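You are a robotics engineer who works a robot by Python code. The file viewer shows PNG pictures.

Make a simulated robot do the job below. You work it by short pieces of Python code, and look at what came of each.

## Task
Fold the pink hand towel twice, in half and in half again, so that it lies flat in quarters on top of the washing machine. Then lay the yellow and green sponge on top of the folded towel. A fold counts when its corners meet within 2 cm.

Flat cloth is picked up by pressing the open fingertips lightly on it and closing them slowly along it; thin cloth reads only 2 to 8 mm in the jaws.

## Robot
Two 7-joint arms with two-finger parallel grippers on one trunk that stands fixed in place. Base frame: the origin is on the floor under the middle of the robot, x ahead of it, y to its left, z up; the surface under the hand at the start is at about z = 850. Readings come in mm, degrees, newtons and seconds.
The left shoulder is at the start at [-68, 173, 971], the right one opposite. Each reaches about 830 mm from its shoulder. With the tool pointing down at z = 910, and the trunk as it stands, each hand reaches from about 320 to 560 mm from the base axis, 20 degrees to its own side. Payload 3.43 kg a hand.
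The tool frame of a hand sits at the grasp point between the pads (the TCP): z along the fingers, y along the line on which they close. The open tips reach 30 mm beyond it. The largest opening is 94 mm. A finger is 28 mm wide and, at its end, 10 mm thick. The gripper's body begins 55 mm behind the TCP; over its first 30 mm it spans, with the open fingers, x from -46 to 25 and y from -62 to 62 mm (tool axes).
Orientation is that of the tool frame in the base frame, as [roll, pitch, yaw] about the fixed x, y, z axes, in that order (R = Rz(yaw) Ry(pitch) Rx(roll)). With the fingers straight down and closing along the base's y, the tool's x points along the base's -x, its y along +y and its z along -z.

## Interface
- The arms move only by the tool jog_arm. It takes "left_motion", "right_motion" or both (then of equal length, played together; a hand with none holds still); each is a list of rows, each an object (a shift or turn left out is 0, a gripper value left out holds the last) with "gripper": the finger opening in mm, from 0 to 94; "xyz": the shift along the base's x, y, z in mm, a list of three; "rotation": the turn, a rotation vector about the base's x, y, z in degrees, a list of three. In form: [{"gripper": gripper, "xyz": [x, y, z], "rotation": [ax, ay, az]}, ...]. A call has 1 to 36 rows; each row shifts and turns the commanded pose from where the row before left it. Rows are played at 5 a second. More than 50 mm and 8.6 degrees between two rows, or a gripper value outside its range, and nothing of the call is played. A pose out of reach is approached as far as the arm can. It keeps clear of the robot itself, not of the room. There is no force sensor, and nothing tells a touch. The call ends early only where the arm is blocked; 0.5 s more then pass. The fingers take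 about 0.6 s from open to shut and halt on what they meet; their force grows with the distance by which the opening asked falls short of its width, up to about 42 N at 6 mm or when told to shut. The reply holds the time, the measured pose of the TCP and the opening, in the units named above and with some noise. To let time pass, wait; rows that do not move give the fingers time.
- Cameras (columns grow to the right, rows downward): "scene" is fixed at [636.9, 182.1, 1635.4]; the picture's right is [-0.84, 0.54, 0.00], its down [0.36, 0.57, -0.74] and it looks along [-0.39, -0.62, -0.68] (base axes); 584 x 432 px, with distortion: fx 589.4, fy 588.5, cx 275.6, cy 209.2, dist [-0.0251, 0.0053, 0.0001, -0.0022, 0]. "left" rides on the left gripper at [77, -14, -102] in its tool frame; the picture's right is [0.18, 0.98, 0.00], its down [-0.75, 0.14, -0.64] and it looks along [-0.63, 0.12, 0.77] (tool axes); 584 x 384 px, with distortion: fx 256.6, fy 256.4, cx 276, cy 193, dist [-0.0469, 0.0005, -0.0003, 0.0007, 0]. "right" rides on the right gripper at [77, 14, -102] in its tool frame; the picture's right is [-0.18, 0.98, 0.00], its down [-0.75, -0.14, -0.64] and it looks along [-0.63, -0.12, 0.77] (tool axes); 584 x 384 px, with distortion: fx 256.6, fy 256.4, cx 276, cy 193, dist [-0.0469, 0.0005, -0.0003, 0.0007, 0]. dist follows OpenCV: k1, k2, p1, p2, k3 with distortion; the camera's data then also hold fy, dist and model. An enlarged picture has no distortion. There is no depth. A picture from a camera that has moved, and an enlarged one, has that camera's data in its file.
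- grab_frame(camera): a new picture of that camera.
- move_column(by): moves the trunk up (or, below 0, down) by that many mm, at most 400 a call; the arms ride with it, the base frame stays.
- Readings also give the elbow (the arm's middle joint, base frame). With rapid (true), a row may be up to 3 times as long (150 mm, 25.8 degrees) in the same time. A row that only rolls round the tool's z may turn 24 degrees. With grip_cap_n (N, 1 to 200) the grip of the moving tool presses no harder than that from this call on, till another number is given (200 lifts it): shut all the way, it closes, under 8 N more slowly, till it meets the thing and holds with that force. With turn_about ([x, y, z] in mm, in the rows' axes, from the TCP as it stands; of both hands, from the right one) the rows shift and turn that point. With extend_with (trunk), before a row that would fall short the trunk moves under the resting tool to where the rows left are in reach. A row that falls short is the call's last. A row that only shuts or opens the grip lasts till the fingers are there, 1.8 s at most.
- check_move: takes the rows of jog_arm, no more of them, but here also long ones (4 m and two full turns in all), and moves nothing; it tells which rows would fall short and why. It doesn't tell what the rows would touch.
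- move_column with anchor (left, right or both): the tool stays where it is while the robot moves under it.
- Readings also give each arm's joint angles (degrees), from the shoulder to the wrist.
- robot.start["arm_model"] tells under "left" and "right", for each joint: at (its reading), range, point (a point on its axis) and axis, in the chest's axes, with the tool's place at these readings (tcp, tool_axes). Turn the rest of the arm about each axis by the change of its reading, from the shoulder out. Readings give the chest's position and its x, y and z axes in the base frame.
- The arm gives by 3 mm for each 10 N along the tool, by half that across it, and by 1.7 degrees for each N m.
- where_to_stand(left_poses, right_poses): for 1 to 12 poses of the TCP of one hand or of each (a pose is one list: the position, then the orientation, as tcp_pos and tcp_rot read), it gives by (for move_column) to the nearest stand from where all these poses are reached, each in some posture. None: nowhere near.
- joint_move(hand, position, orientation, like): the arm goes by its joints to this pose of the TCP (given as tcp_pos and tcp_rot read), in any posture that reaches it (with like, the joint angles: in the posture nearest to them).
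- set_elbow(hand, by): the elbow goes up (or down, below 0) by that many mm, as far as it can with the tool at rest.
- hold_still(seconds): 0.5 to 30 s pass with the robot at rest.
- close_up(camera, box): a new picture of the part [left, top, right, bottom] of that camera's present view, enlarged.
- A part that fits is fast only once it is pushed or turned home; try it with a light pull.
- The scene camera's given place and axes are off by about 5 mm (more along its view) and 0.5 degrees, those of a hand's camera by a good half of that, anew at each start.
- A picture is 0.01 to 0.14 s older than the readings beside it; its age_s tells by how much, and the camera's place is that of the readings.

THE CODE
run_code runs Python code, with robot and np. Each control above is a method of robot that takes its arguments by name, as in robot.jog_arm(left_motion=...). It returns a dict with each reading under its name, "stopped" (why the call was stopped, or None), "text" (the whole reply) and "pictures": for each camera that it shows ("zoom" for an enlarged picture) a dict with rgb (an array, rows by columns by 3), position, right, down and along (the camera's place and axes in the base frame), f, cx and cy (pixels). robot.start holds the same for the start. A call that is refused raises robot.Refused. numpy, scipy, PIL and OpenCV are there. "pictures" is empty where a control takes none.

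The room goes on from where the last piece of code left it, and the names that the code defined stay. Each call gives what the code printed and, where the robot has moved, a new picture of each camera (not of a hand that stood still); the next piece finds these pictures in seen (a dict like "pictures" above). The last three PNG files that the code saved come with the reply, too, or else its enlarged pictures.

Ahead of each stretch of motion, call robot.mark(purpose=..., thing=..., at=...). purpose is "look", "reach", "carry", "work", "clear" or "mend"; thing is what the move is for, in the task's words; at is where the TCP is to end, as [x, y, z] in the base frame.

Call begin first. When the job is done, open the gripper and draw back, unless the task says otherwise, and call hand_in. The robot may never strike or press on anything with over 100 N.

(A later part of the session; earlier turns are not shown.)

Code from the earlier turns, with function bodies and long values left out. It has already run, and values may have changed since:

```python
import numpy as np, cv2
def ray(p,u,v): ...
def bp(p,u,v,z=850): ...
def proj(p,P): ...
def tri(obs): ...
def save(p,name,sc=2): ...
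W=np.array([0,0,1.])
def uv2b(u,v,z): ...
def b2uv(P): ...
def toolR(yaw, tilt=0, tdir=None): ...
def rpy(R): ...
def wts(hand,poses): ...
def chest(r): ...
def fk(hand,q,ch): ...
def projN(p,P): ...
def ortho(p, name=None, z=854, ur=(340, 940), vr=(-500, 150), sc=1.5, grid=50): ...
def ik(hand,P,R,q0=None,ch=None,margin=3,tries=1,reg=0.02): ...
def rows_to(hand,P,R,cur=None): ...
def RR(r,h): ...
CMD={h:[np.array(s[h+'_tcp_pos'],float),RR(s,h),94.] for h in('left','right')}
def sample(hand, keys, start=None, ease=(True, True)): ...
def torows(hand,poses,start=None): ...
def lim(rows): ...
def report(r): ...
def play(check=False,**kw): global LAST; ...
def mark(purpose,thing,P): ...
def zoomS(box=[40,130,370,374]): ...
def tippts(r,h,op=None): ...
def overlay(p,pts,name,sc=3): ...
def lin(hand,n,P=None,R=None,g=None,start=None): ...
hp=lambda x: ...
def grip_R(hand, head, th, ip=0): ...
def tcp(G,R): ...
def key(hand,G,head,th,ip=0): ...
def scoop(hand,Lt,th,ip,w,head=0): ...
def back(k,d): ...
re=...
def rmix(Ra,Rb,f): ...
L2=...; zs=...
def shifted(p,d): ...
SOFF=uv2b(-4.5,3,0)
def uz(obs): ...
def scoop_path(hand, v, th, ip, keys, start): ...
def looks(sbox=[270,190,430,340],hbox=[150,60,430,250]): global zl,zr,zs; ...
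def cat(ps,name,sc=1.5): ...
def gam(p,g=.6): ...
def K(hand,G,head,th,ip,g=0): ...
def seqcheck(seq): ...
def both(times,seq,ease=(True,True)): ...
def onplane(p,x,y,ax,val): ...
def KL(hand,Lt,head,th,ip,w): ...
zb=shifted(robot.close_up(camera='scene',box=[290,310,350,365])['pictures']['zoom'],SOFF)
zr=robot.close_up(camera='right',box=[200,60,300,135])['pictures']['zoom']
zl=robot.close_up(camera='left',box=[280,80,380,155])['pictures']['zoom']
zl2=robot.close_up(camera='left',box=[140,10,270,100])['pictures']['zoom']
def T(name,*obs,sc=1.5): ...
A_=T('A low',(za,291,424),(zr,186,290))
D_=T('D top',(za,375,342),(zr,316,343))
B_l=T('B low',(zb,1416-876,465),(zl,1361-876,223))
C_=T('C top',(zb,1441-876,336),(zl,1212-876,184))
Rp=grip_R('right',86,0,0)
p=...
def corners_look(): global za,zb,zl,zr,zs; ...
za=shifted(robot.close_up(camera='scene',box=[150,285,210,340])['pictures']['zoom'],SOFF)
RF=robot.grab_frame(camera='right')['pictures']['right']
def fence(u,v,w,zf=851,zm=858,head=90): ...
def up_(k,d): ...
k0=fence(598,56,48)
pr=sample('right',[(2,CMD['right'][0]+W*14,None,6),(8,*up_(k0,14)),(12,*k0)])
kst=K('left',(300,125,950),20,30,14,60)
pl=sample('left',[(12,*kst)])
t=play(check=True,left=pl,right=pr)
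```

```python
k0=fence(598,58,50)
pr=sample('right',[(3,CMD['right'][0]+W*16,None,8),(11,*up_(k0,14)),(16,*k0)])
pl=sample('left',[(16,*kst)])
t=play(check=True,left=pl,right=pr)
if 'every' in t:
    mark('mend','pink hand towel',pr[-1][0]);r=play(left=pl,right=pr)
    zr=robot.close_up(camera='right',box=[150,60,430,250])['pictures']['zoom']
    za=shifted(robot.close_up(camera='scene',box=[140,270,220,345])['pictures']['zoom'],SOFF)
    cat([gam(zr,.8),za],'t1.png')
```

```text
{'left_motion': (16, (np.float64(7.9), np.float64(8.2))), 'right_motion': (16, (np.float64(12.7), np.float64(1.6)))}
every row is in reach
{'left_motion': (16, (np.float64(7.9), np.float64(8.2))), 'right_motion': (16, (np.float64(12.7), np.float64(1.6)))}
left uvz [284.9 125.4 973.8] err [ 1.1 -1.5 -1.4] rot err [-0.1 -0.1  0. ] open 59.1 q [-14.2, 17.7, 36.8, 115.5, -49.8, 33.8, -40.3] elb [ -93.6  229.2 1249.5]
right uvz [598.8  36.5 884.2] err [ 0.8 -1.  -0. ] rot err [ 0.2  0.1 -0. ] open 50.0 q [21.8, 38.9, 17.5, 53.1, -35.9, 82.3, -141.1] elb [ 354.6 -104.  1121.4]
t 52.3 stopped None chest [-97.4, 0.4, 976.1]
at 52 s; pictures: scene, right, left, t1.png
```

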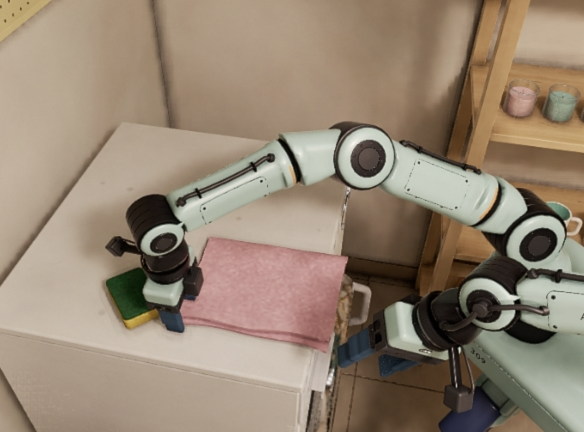

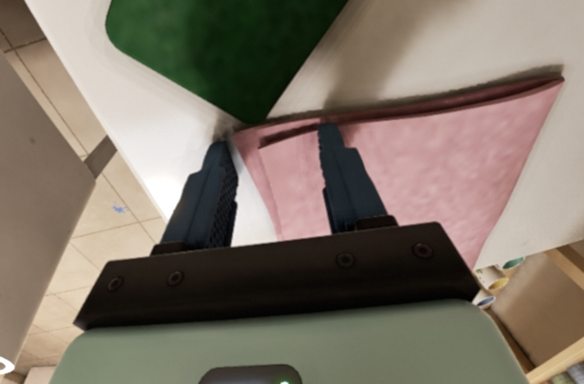

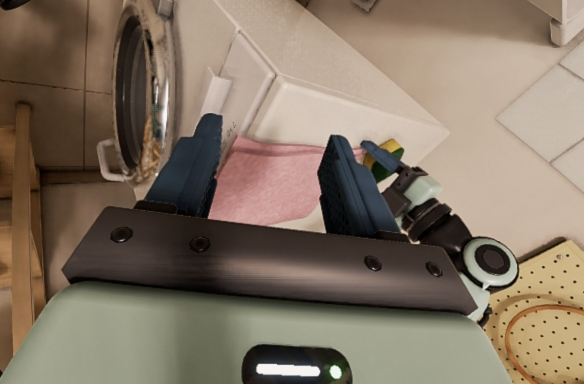

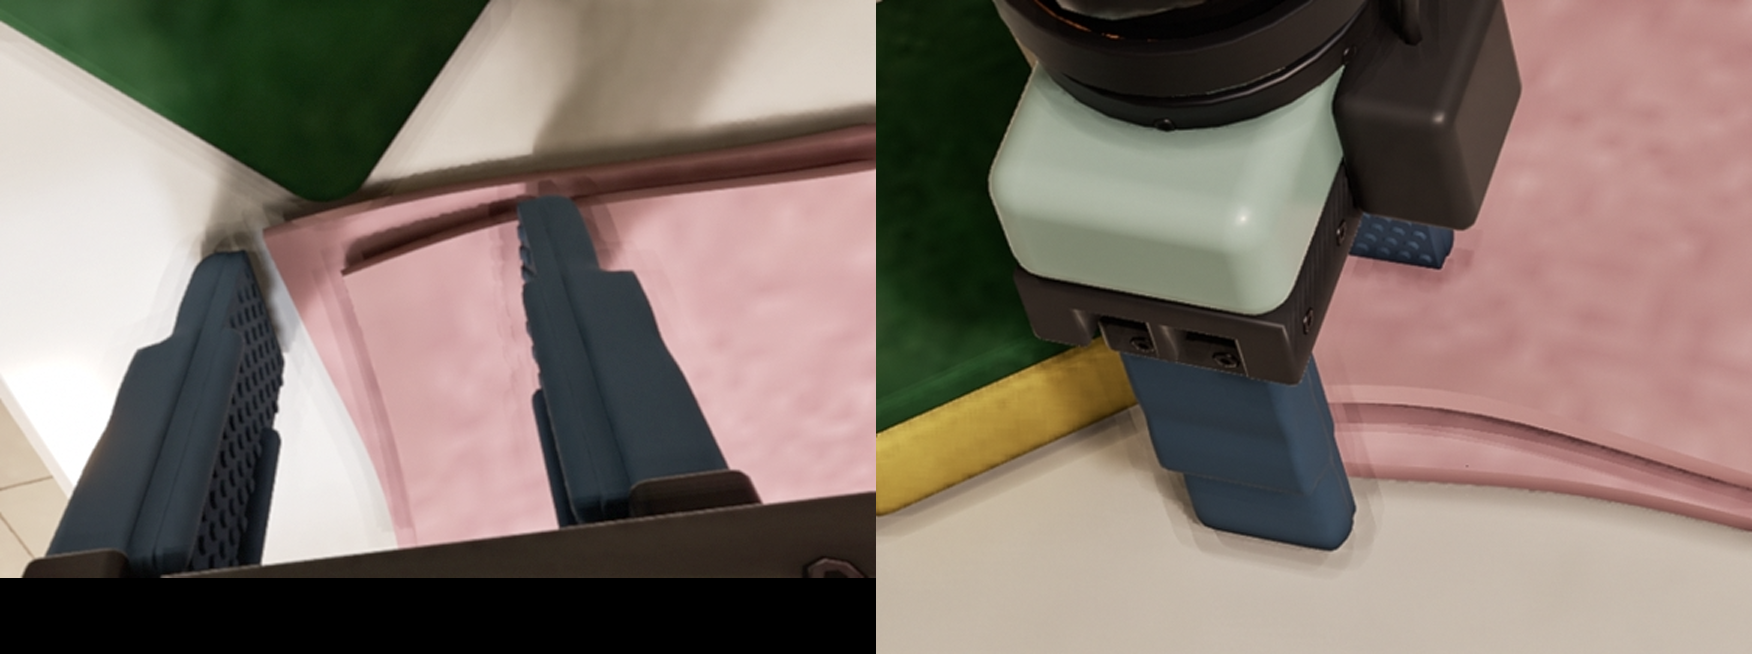

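```python
pr=[fence(598,58,50,850,856.8)]+[fence(598,58,w,850,856.8) for w in(45.5,41,36.5,32)]
pr+=[pr[-1]]
mark('mend','pink hand towel',pr[-1][0]);r=play(right=pr)
def farlook():
    global zr,za,zs
    zr=robot.close_up(camera='right',box=[150,60,430,250])['pictures']['zoom']
    za=shifted(robot.close_up(camera='scene',box=[140,220,360,365])['pictures']['zoom'],SOFF)
    cat([gam(zr,.8),za],'t1.png')
farlook()
```

```text
{'right_motion': (6, (np.float64(3.1), np.float64(1.5)))}
left uvz [284.4 125.2 974.1] err [ 0.6 -1.7 -1.1] rot err [-0.1 -0.1  0.1] open 59.1 q [-14.1, 17.6, 36.8, 115.5, -49.7, 33.9, -40.4] elb [ -93.6  229.2 1249.5]
right uvz [598.4  46.9 885.5] err [ 0.4 -1.9  2.8] rot err [-0.2  0.  -0.4] open 30.3 q [17.8, 42.5, 15.5, 47.7, -38.9, 87.1, -140.0] elb [ 352.7  -80.8 1110.3]
t 54.3 stopped None chest [-97.6, 0.4, 976.0]
at 54 s; pictures: scene, right, t1.png
```

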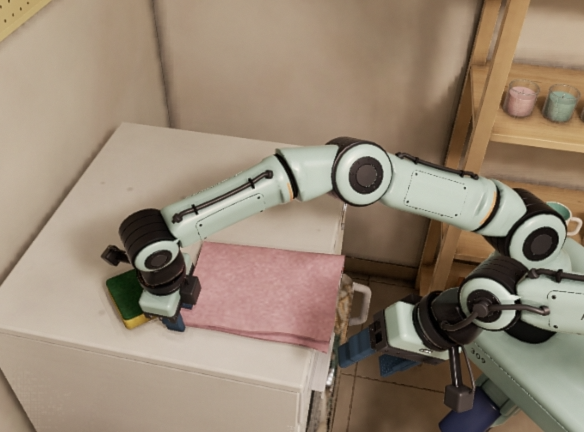

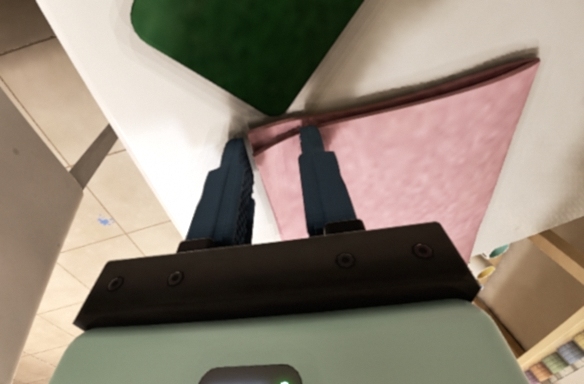

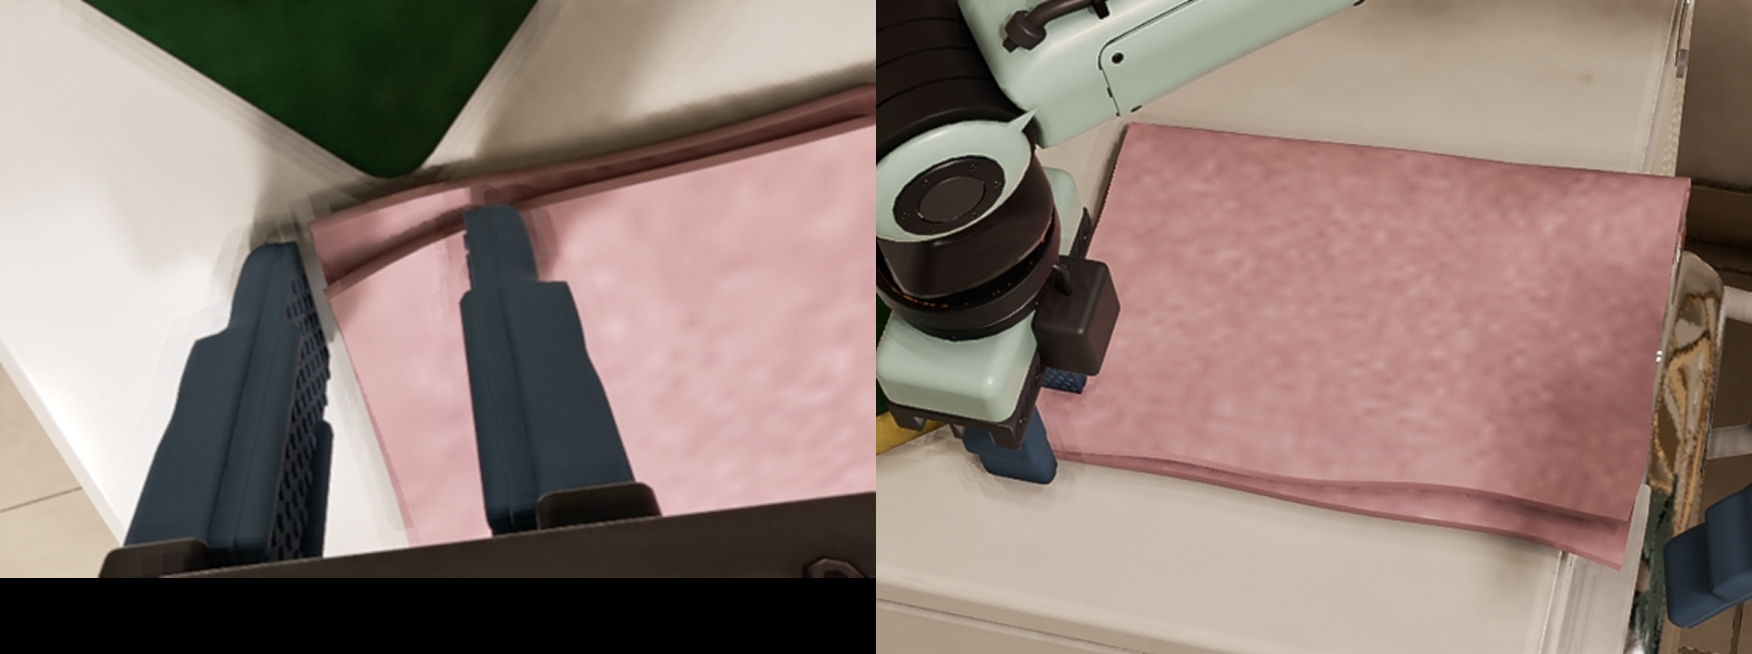

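```python
k1=fence(400,53,52,850,856.8)
pr=sample('right',[(3,CMD['right'][0]+W*18,None,None),(12,*up_(k1,20))])
t=play(check=True,right=pr)
if 'every' in t:
    mark('mend','pink hand towel',k1[0]);r=play(right=pr)
    zs=shifted(robot.close_up(camera='scene',box=[140,220,360,375])['pictures']['zoom'],SOFF)
    RF=robot.grab_frame(camera='right')['pictures']['right']
    za=shifted(robot.close_up(camera='scene',box=[150,285,210,340])['pictures']['zoom'],SOFF)
    zl=robot.close_up(camera='left',box=[200,100,420,240])['pictures']['zoom']
    cat([za,zl],'t1.png')
    cat([ortho(zs,z=854.5,ur=(320,650),vr=(-180,90),sc=3,grid=20),ortho(RF,z=854.5,ur=(320,650),vr=(-180,90),sc=3,grid=20)],'t2.png')
```

```text
{'right_motion': (12, (np.float64(33.0), np.float64(0.8)))}
every row is in reach
{'right_motion': (12, (np.float64(33.0), np.float64(0.8)))}
left uvz [284.7 125.3 974. ] err [ 0.8 -1.5 -1.2] rot err [-0.  -0.   0.1] open 59.1 q [-14.1, 17.6, 36.8, 115.5, -49.7, 33.9, -40.4] elb [ -93.6  229.2 1249.5]
right uvz [401.1  27.7 902.3] err [ 1.1 -3.4 -0.8] rot err [0.  0.1 0. ] open 51.3 q [20.5, 9.1, 22.8, 108.7, -32.7, 63.4, -118.3] elb [ 250.7 -165.1 1243.7]
t 57.3 stopped None chest [-97.3, 0.3, 975.8]
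at 57 s; pictures: scene, right, t1.png, t2.png
```

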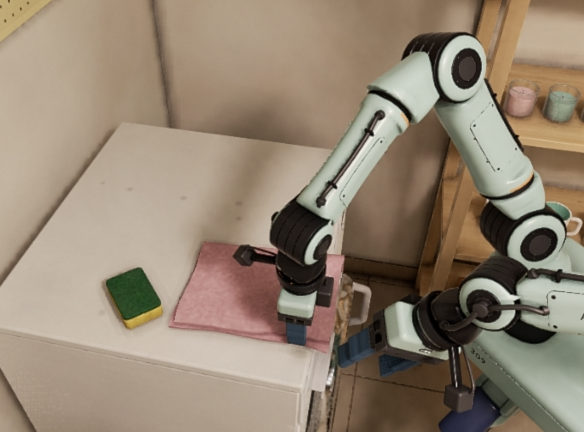

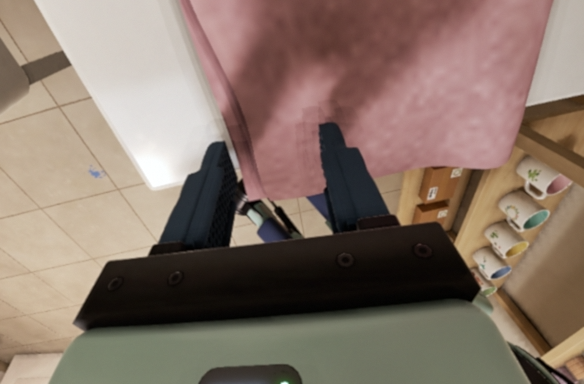

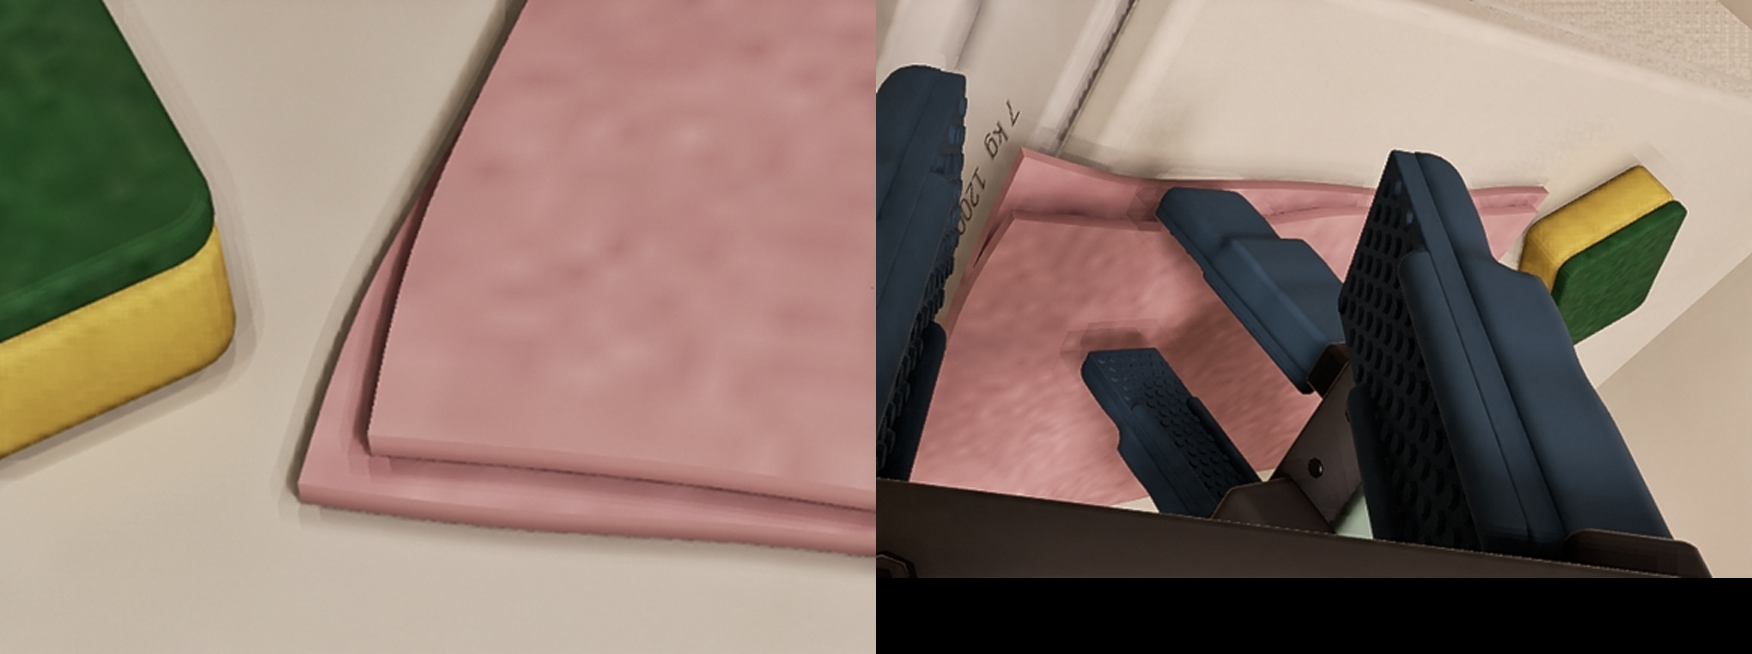

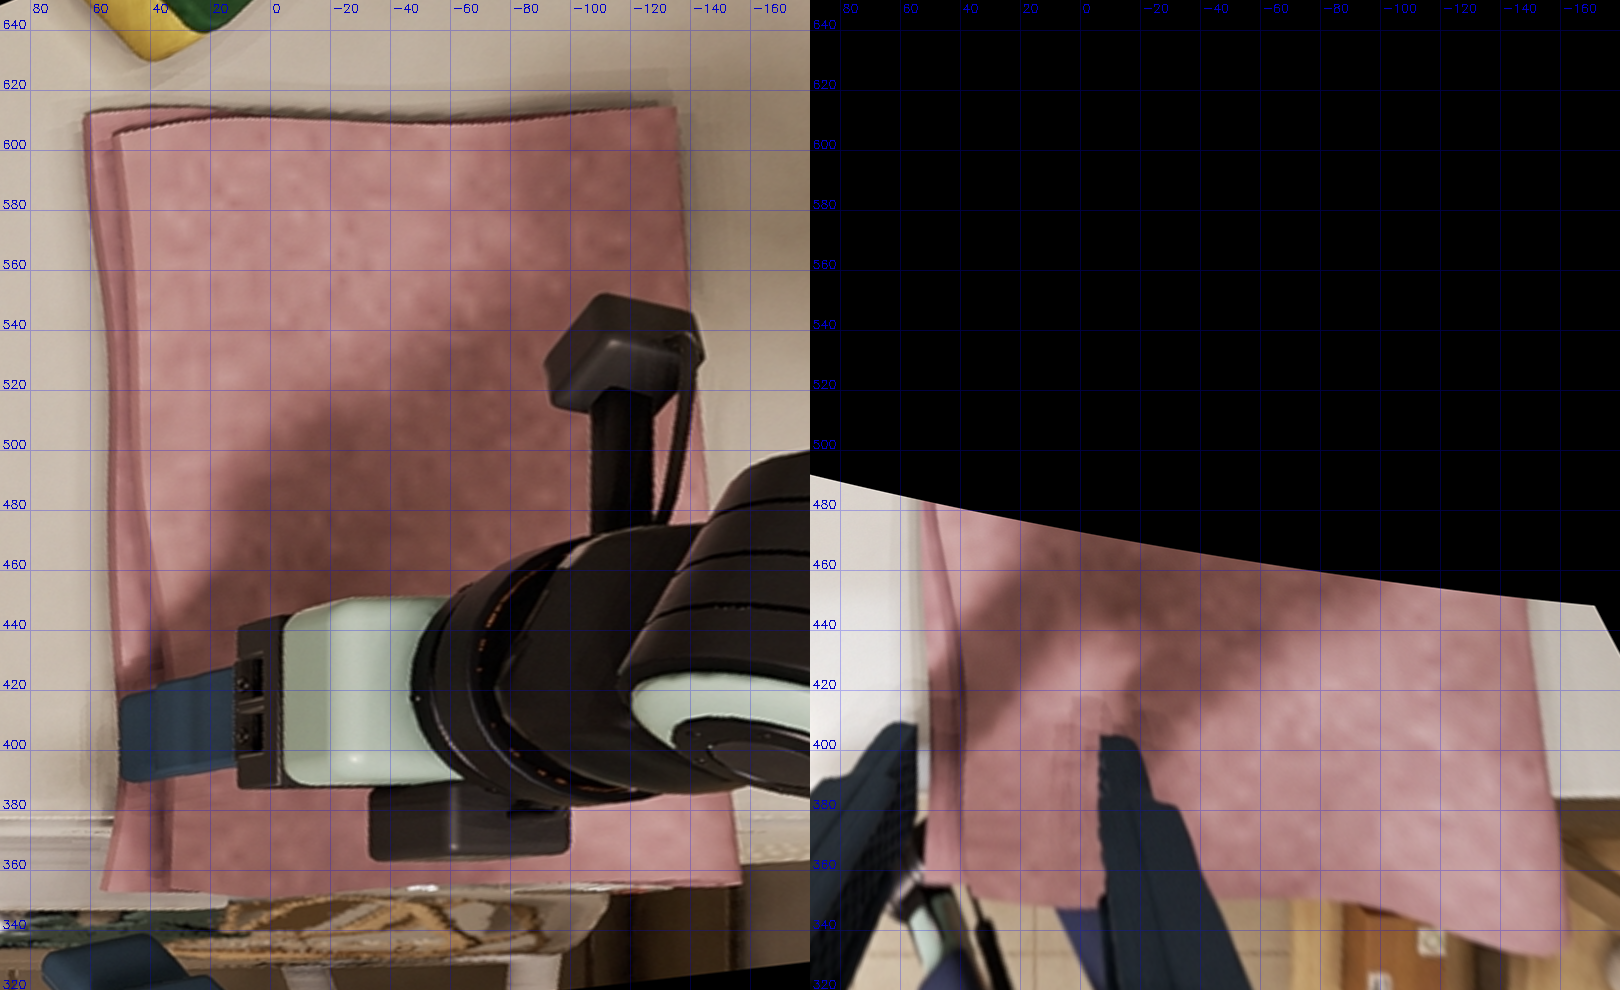

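```python
k1=fence(399,57.5,56,849.8,856.3)
pr=sample('right',[(4,*k1)])+[k1]+[fence(399,57.5,w,849.8,856.3) for w in(52,48,44,40,36,31)]
pr+=[pr[-1]]
mark('mend','pink hand towel',pr[-1][0]);r=play(right=pr)
zr=robot.close_up(camera='right',box=[150,60,430,250])['pictures']['zoom']
zl=robot.close_up(camera='left',box=[200,100,420,240])['pictures']['zoom']
cat([gam(zr,.8),zl],'t1.png')
zs=shifted(robot.close_up(camera='scene',box=[140,220,360,375])['pictures']['zoom'],SOFF);save(zs,'t2.png',1.5)
```

```text
{'right_motion': (12, (np.float64(7.0), np.float64(1.7)))}
left uvz [284.3 125.6 974.8] err [ 0.4 -1.3 -0.4] rot err [-0.1 -0.1  0.1] open 59.1 q [-14.1, 17.6, 36.8, 115.5, -49.7, 33.9, -40.4] elb [ -93.6  229.2 1249.5]
right uvz [400.   46.  884.6] err [ 1.  -2.6  2.2] rot err [-0.2  0.5 -0.4] open 29.4 q [16.2, 15.7, 22.4, 105.3, -37.6, 68.0, -111.4] elb [ 276.8 -144.9 1224.4]
t 60.6 stopped None chest [-99.6, 0.3, 977.3]
at 61 s; pictures: scene, right, t1.png, t2.png
```

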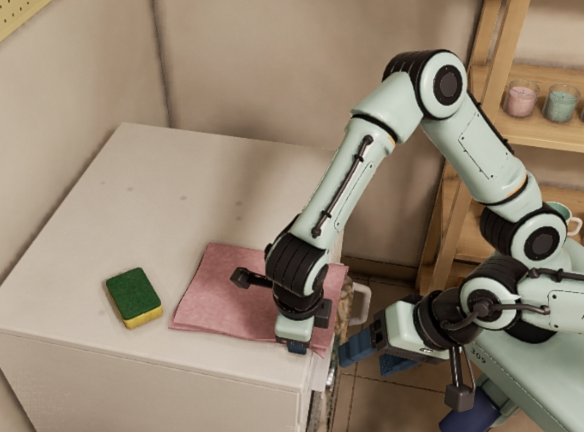

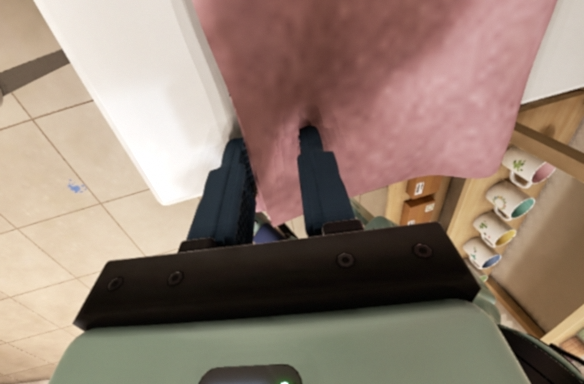

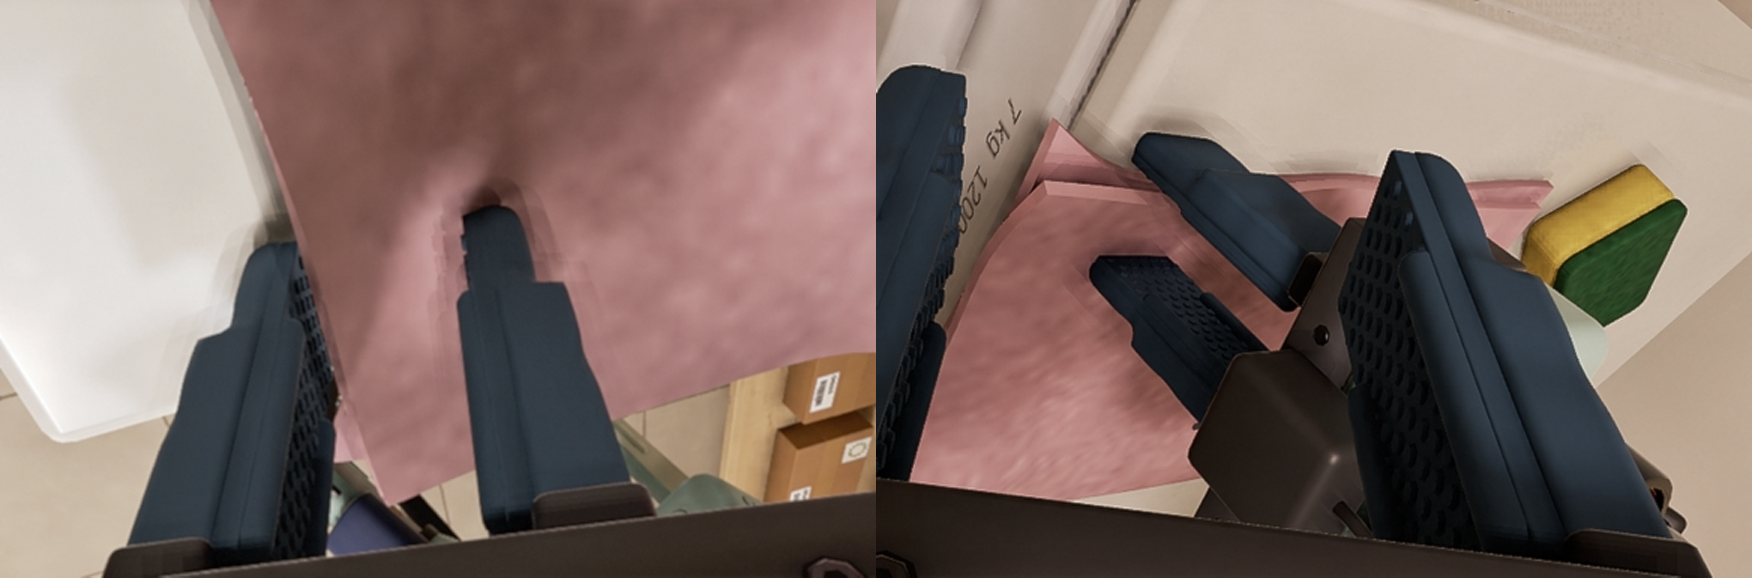

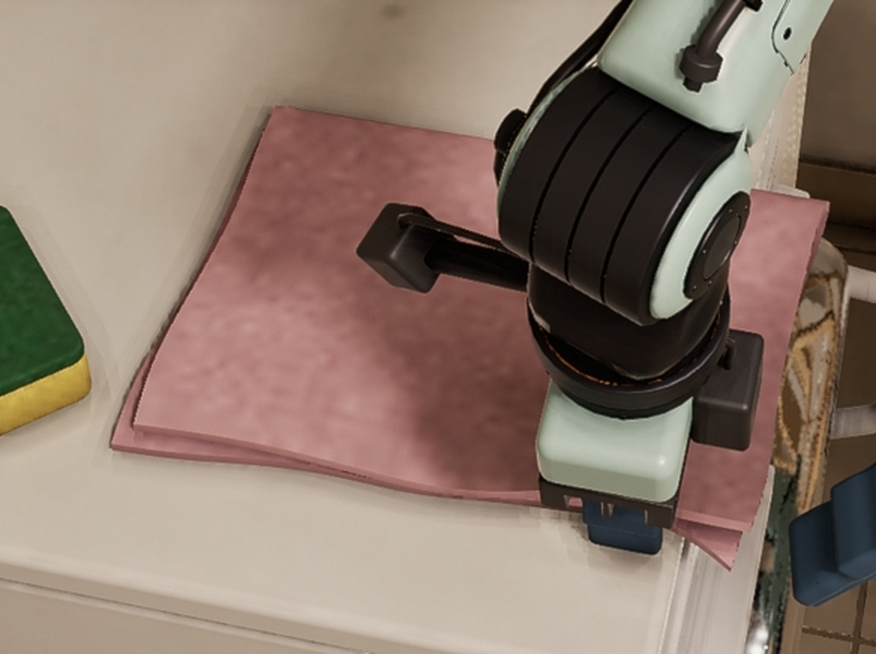

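```python
for th,ip in((30,-10),(35,-10),(40,-10),(45,-10),(40,-20),(45,-20),(50,-20)):
    ks=[scoop('right',(340,-125,852),th,ip,80),scoop('right',(365,-125,825),th,ip,80),scoop('right',(377,-125,860),th,ip,4)]
    print(th,ip,wts('right',[k[:2] for k in ks]))
pr=sample('right',[(3,CMD['right'][0]+W*20,None,None),(18,*K('right',(400,-150,925),4,10,-12,70))])
t=play(check=True,right=pr)
if 'every' in t:
    mark('reach','pink hand towel',scoop('right',(377,-125,860),40,-15,4)[0]);r=play(right=pr)
    zs=shifted(robot.close_up(camera='scene',box=[140,220,370,375])['pictures']['zoom'],SOFF)
    za=shifted(robot.close_up(camera='scene',box=[150,290,210,345])['pictures']['zoom'],SOFF)
    zb=shifted(robot.close_up(camera='scene',box=[290,315,350,370])['pictures']['zoom'],SOFF)
    zl=robot.close_up(camera='left',box=[215,110,395,220])['pictures']['zoom']
    cat([za,zb],'t1.png');save(zl,'t2.png',2.5)
    ortho(zs,'t3.png',z=857,ur=(320,650),vr=(-180,90),sc=3,grid=20)
```

```text
30 -10 by: -100.0
35 -10 by: -100.0
40 -10 by: -200.0
45 -10 by: -200.0
40 -20 by: -200.0
45 -20 by: -200.0
50 -20 by: -200.0
{'right_motion': (18, (np.float64(20.9), np.float64(8.9)))}
every row is in reach
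{'right_motion': (18, (np.float64(20.9), np.float64(8.9)))}
Traceback (most recent call last):
  File "code38", line 8, in <module>
    mark('reach','pink hand towel',scoop('right',(377,-125,860),40,-15,4)[0]);r=play(right=pr)
                                                                                ~~~~^^^^^^^^^^
  File "code7", line 38, in play
    r=robot.jog_arm(**args,**kw)
Refused: row 10 steps farther than a row can; nothing moved
at 61 s; pictures: scene
```

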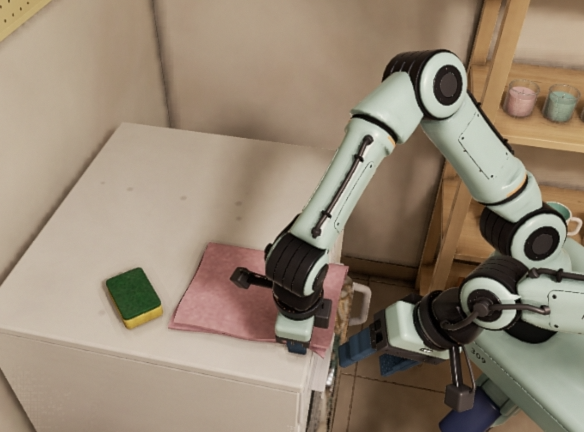

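```python
pr=sample('right',[(3,CMD['right'][0]+W*20,None,None),(20,*K('right',(400,-150,925),4,10,-12,70))])
t=play(check=True,right=pr)
if 'every' in t:
    mark('reach','pink hand towel',scoop('right',(377,-125,860),40,-15,4)[0]);r=play(right=pr)
    zs=shifted(robot.close_up(camera='scene',box=[140,220,370,375])['pictures']['zoom'],SOFF)
    za=shifted(robot.close_up(camera='scene',box=[150,290,210,345])['pictures']['zoom'],SOFF)
    zb=shifted(robot.close_up(camera='scene',box=[290,315,350,370])['pictures']['zoom'],SOFF)
    zl=robot.close_up(camera='left',box=[215,110,395,220])['pictures']['zoom']
    cat([za,zb],'t1.png');save(zl,'t2.png',2.5)
    ortho(zs,'t3.png',z=857,ur=(320,650),vr=(-180,90),sc=3,grid=20)
```

```text
{'right_motion': (20, (np.float64(18.4), np.float64(7.9)))}
every row is in reach
{'right_motion': (20, (np.float64(18.4), np.float64(7.9)))}
left uvz [283.8 125.7 974.1] err [-0.1 -1.2 -1.1] rot err [-0.  -0.   0.1] open 59.1 q [-14.2, 17.7, 36.7, 115.6, -49.9, 33.7, -40.2] elb [ -93.4  225.6 1248.3]
right uvz [ 394.7 -157.5  955.1] err [-0.6 -1.   1.2] rot err [-0.3 -0.1  0. ] open 70.0 q [36.7, -22.8, -4.7, 127.1, 3.5, 46.0, -98.2] elb [  95.9 -227.5 1289.8]
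t 65.6 stopped None chest [-96.9, 0.7, 977.2]
at 66 s; pictures: scene, right, t1.png, t2.png, t3.png
```

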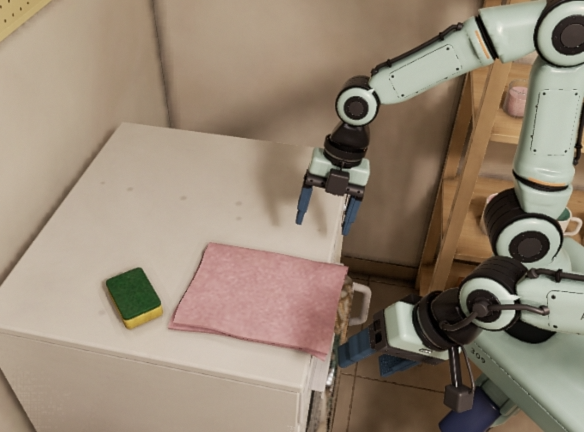

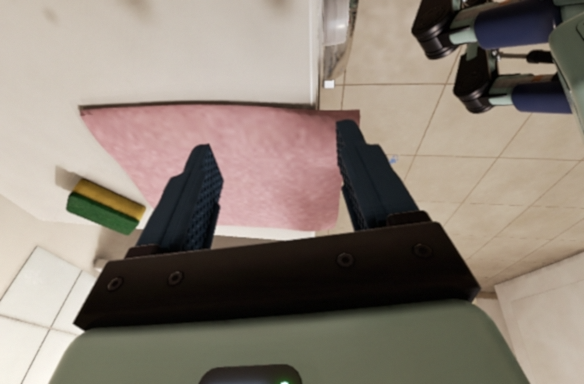

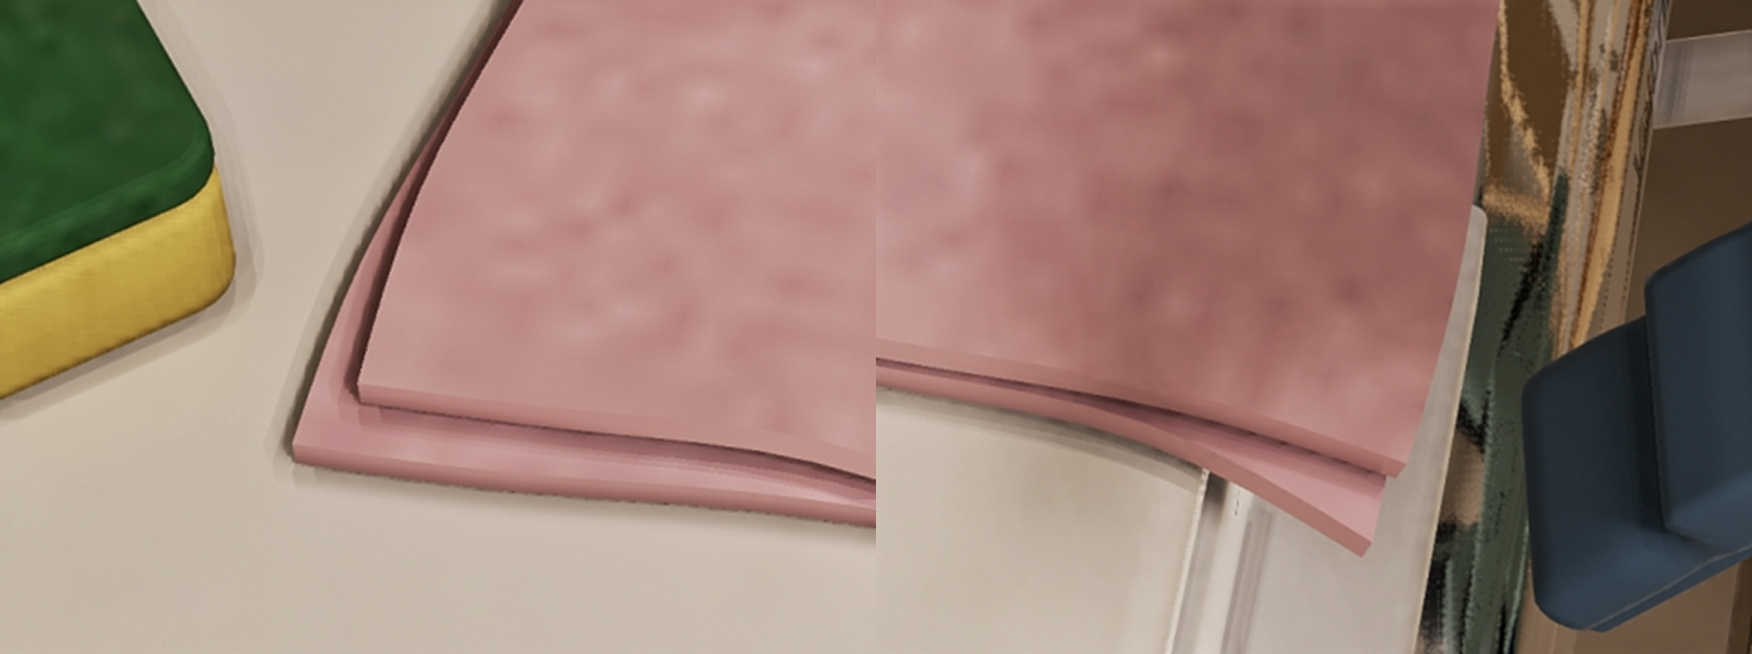

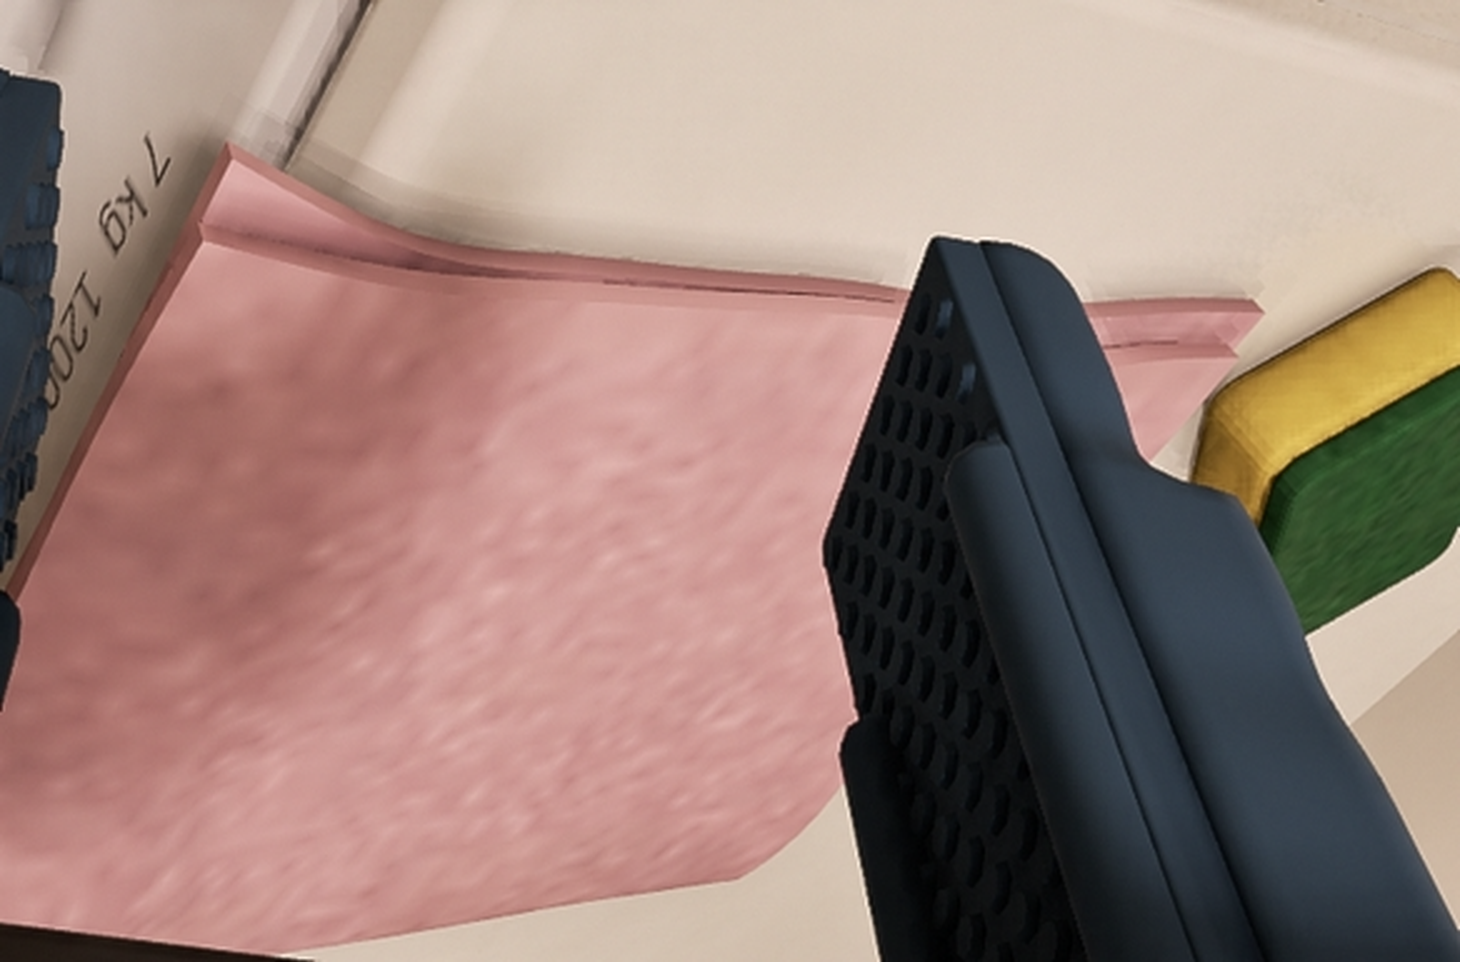

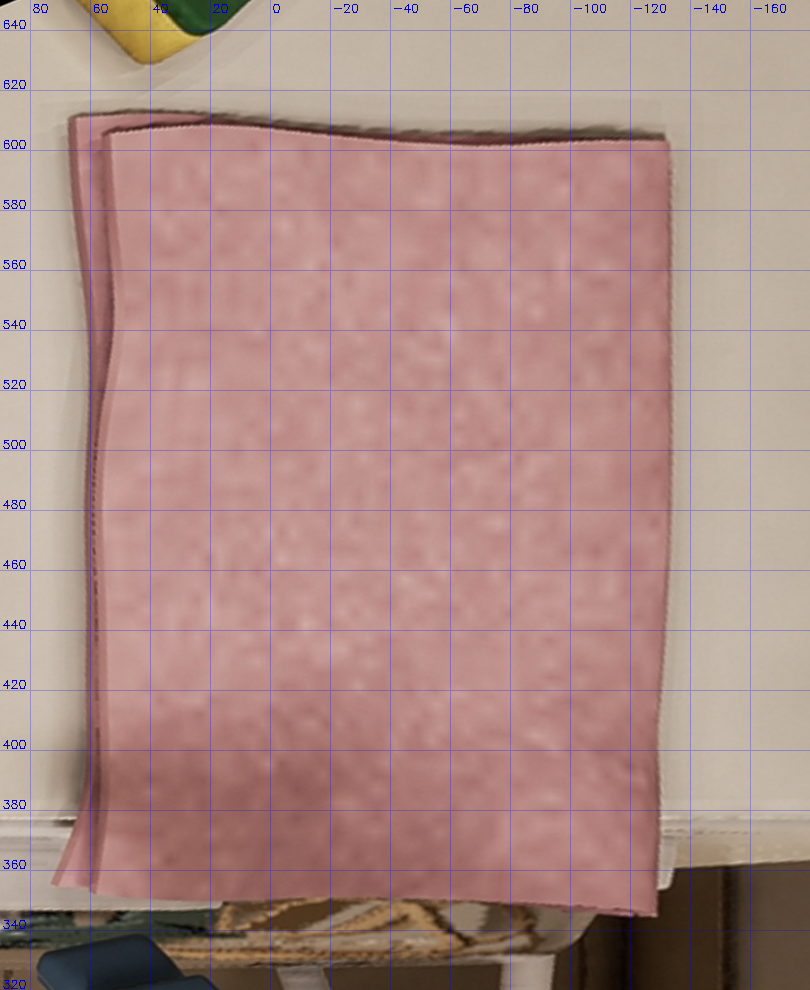

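```python
k=1.5/2.5
A_=T('A low',(za,295,445),(zl,1263*k,312*k));D_=T('D top',(za,359,385),(zl,1238*k,355*k))
B_l=T('B low',(zb,1372-876,543),(zl,233*k,157*k));C_=T('C top',(zb,1405-876,463),(zl,203*k,241*k))
print(D_-A_,C_-B_l)
zf=shifted(robot.close_up(camera='scene',box=[315,245,375,300])['pictures']['zoom'],SOFF)
zr=robot.close_up(camera='right',box=[290,80,400,160])['pictures']['zoom']
zl2=robot.close_up(camera='left',box=[170,170,290,250])['pictures']['zoom']
cat([zf,gam(zr,.8)],'t1.png');save(zl2,'t2.png',1.5)
```

```text
A low [612.1  63.  850.5] [1.8 1.8]
D top [605.   55.6 856.3] [1.9 1.9]
B low [354.9  65.  844.4] [1.5 1.5]
C top [352.4  55.  849.3] [1.4 1.4]
[-7.2 -7.4  5.7] [ -2.5 -10.    4.9]
at 66 s; pictures: t1.png, t2.png
```

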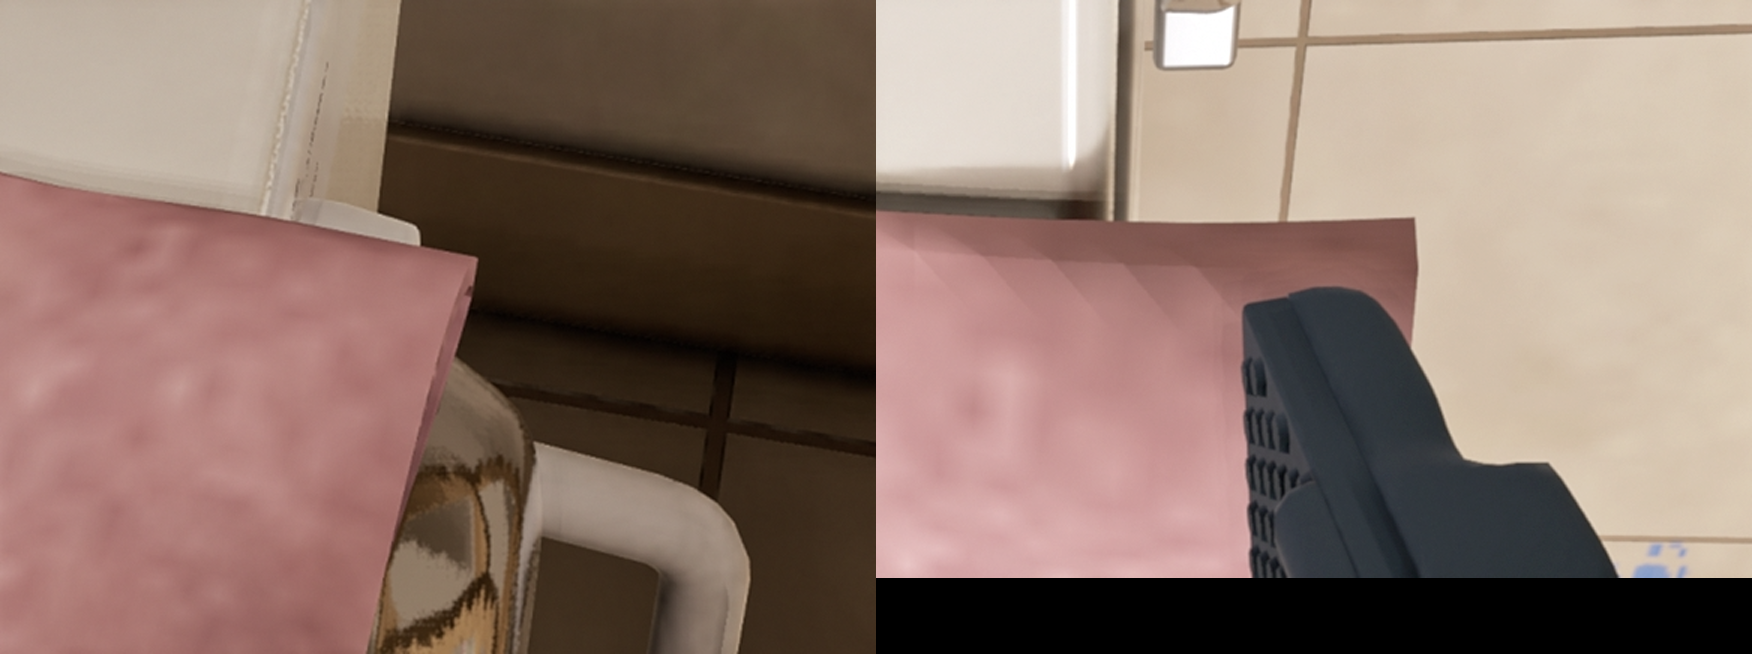

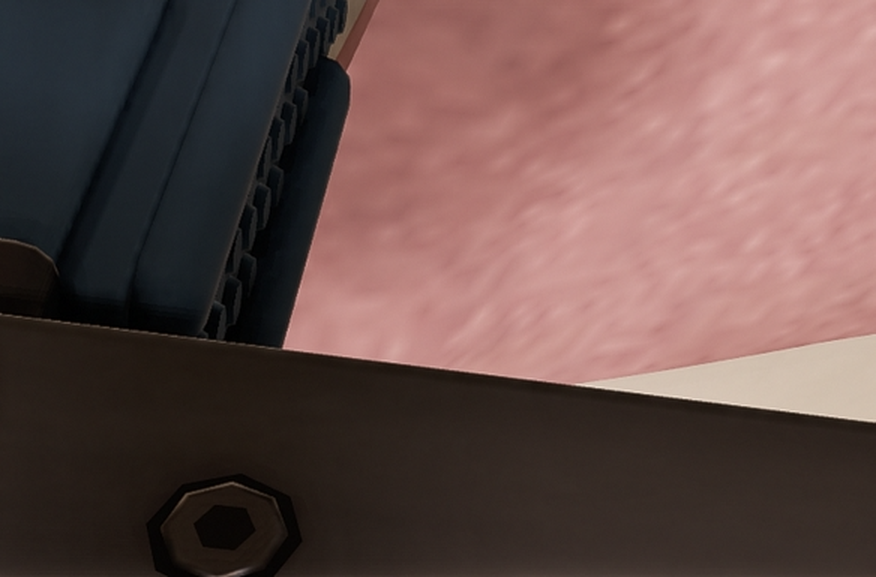

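```python
print('handle root',onplane(L2,382/2,128/2,0,372),onplane(L2,305/2,137/2,0,352))
for th,ip in((40,-10),(45,-10),(45,-15),(50,-15)):
    out=[]
    for kk in [scoop('right',(326,-106,858),th,ip,80),scoop('right',(364,-104,822),th,ip,80),scoop('right',(377,-104,862),th,ip,8)]:
        t=robot.check_move(right_motion=torows('right',[list(kk)]))['text']
        m=re.search(r'moved by (\S+)',t);out.append('ok' if 'every' in t else (m.group(1) if m else t[30:200]))
    print(th,ip,out)
```

```text
handle root [372.  -44.2 773. ] [352.  -48.9 760.2]
40 -10 ['-150.0', '-150.0', '-150.0']
45 -10 ['-150.0', '-150.0', '-150.0']
45 -15 ['-150.0', '-150.0', '-150.0']
50 -15 ['-200.0', '-200.0', '-200.0']
at 66 s; pictures: scene
```

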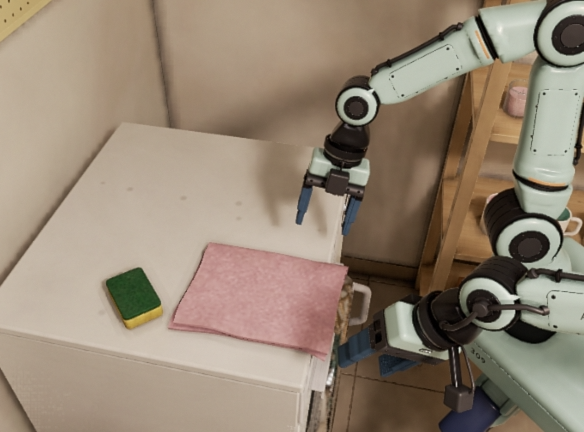

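```python
mark('reach','pink hand towel',scoop('right',(377,-104,862),45,-10,8)[0])
r=robot.move_column(by=-170,anchor='both');LAST=r;print(r['text']);report(r)
```

```text
time_s: 68.7
left_tcp_pos: [289.8, -111.4, 975.2]
left_tcp_rot: [149.2, 12.1, 58.0]
left_opening: 59.1
left_joint angles: [-17.2, 12.7, 48.8, 87.9, -37.1, 64.4, -53.5]
left_elbow: [75.0, 229.0, 1081.5]
right_tcp_pos: [168.5, -391.3, 955.3]
right_tcp_rot: [-169.6, 11.8, -128.7]
right_opening: 70.0
right_joint angles: [36.5, -30.6, -0.7, 98.8, 4.4, 79.2, -92.3]
right_elbow: [-109.3, -202.6, 1122.4]
trunk travel left (down, up): [-80.0, 255.0]
chest position: [-102.7, 0.2, 807.6]
chest axes: [[0.974, 0.0, -0.2266], [0.0, 1.0, 0.0], [0.2266, 0.0, 0.974]]
left uvz [283.7 126.1 975.2] err [-0.1 -0.7 -0. ] rot err [-0.  -0.   0.1] open 59.1 q [-17.2, 12.7, 48.8, 87.9, -37.1, 64.4, -53.5] elb [-108.9  215.  1081.5]
right uvz [ 395.8 -157.5  955.3] err [ 0.5 -1.   1.4] rot err [-0.1 -0.1  0.1] open 70.0 q [36.5, -30.6, -0.7, 98.8, 4.4, 79.2, -92.3] elb [  66.  -220.5 1122.4]
t 68.7 stopped None chest [-102.7, 0.2, 807.6]
at 69 s; pictures: scene
```

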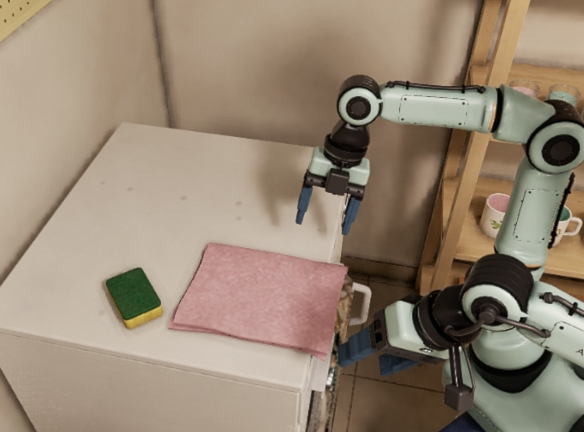

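```python
CH=chest(r)
THL,IPL,THR,IPR=50,10,45,-10;VL,VR=40,-103
kl0=scoop('left',(328,VL+4,856),THL,IPL,66);kl1=scoop('left',(358,VL,826),THL,IPL,66)
kr0=scoop('right',(322,VR-4,860),THR,IPR,80);kr1=scoop('right',(354,VR,828),THR,IPR,80)
pl=sample('left',[(11,*kl0),(16,*kl1)]);pr=sample('right',[(11,*kr0),(16,*kr1)])
t=play(check=True,left=pl,right=pr)
print([b2uv(p[0]+p[1].apply([0,p[2]/2,30])).round(0) for p in pr])
if 'every' in t:
    r=play(left=pl,right=pr);looks([270,230,430,380])
```

```text
{'left_motion': (16, (np.float64(14.2), np.float64(3.6))), 'right_motion': (16, (np.float64(12.6), np.float64(4.8)))}
every row is in reach
[array([ 364., -151.,  918.]), array([ 361., -148.,  915.]), array([ 357., -144.,  910.]), array([ 351., -139.,  905.]), array([ 346., -133.,  898.]), array([ 340., -126.,  892.]), array([ 334., -120.,  885.]), array([ 329., -115.,  878.]), array([ 325., -111.,  872.]), array([ 323., -108.,  865.]), array([ 322., -107.,  860.]), array([ 325., -107.,  853.]), array([ 333., -106.,  845.]), array([ 343., -104.,  837.]), array([ 351., -103.,  831.]), array([ 354., -103.,  828.])]
{'left_motion': (16, (np.float64(14.2), np.float64(3.6))), 'right_motion': (16, (np.float64(12.6), np.float64(4.8)))}
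left uvz [357.9  44.4 870.3] err [ 1.4 -0.8  0. ] rot err [ 0.2 -0.  -0. ] open 66.1 q [-25.3, 22.3, 38.8, 106.8, -70.5, 27.8, -37.9] elb [ -55.1  218.8 1063.3]
right uvz [ 362.3 -110.6  878.5] err [ 0.9 -2.4  1.3] rot err [ 0.1  0.  -0. ] open 80.0 q [40.2, -54.3, 11.5, 142.5, 5.3, 23.6, -87.2] elb [ -64.9 -202.8 1094. ]
t 72.3 stopped None chest [-102.7, -0.8, 806.8]
at 72 s; pictures: scene, right, left, t1.png, t2.png
```

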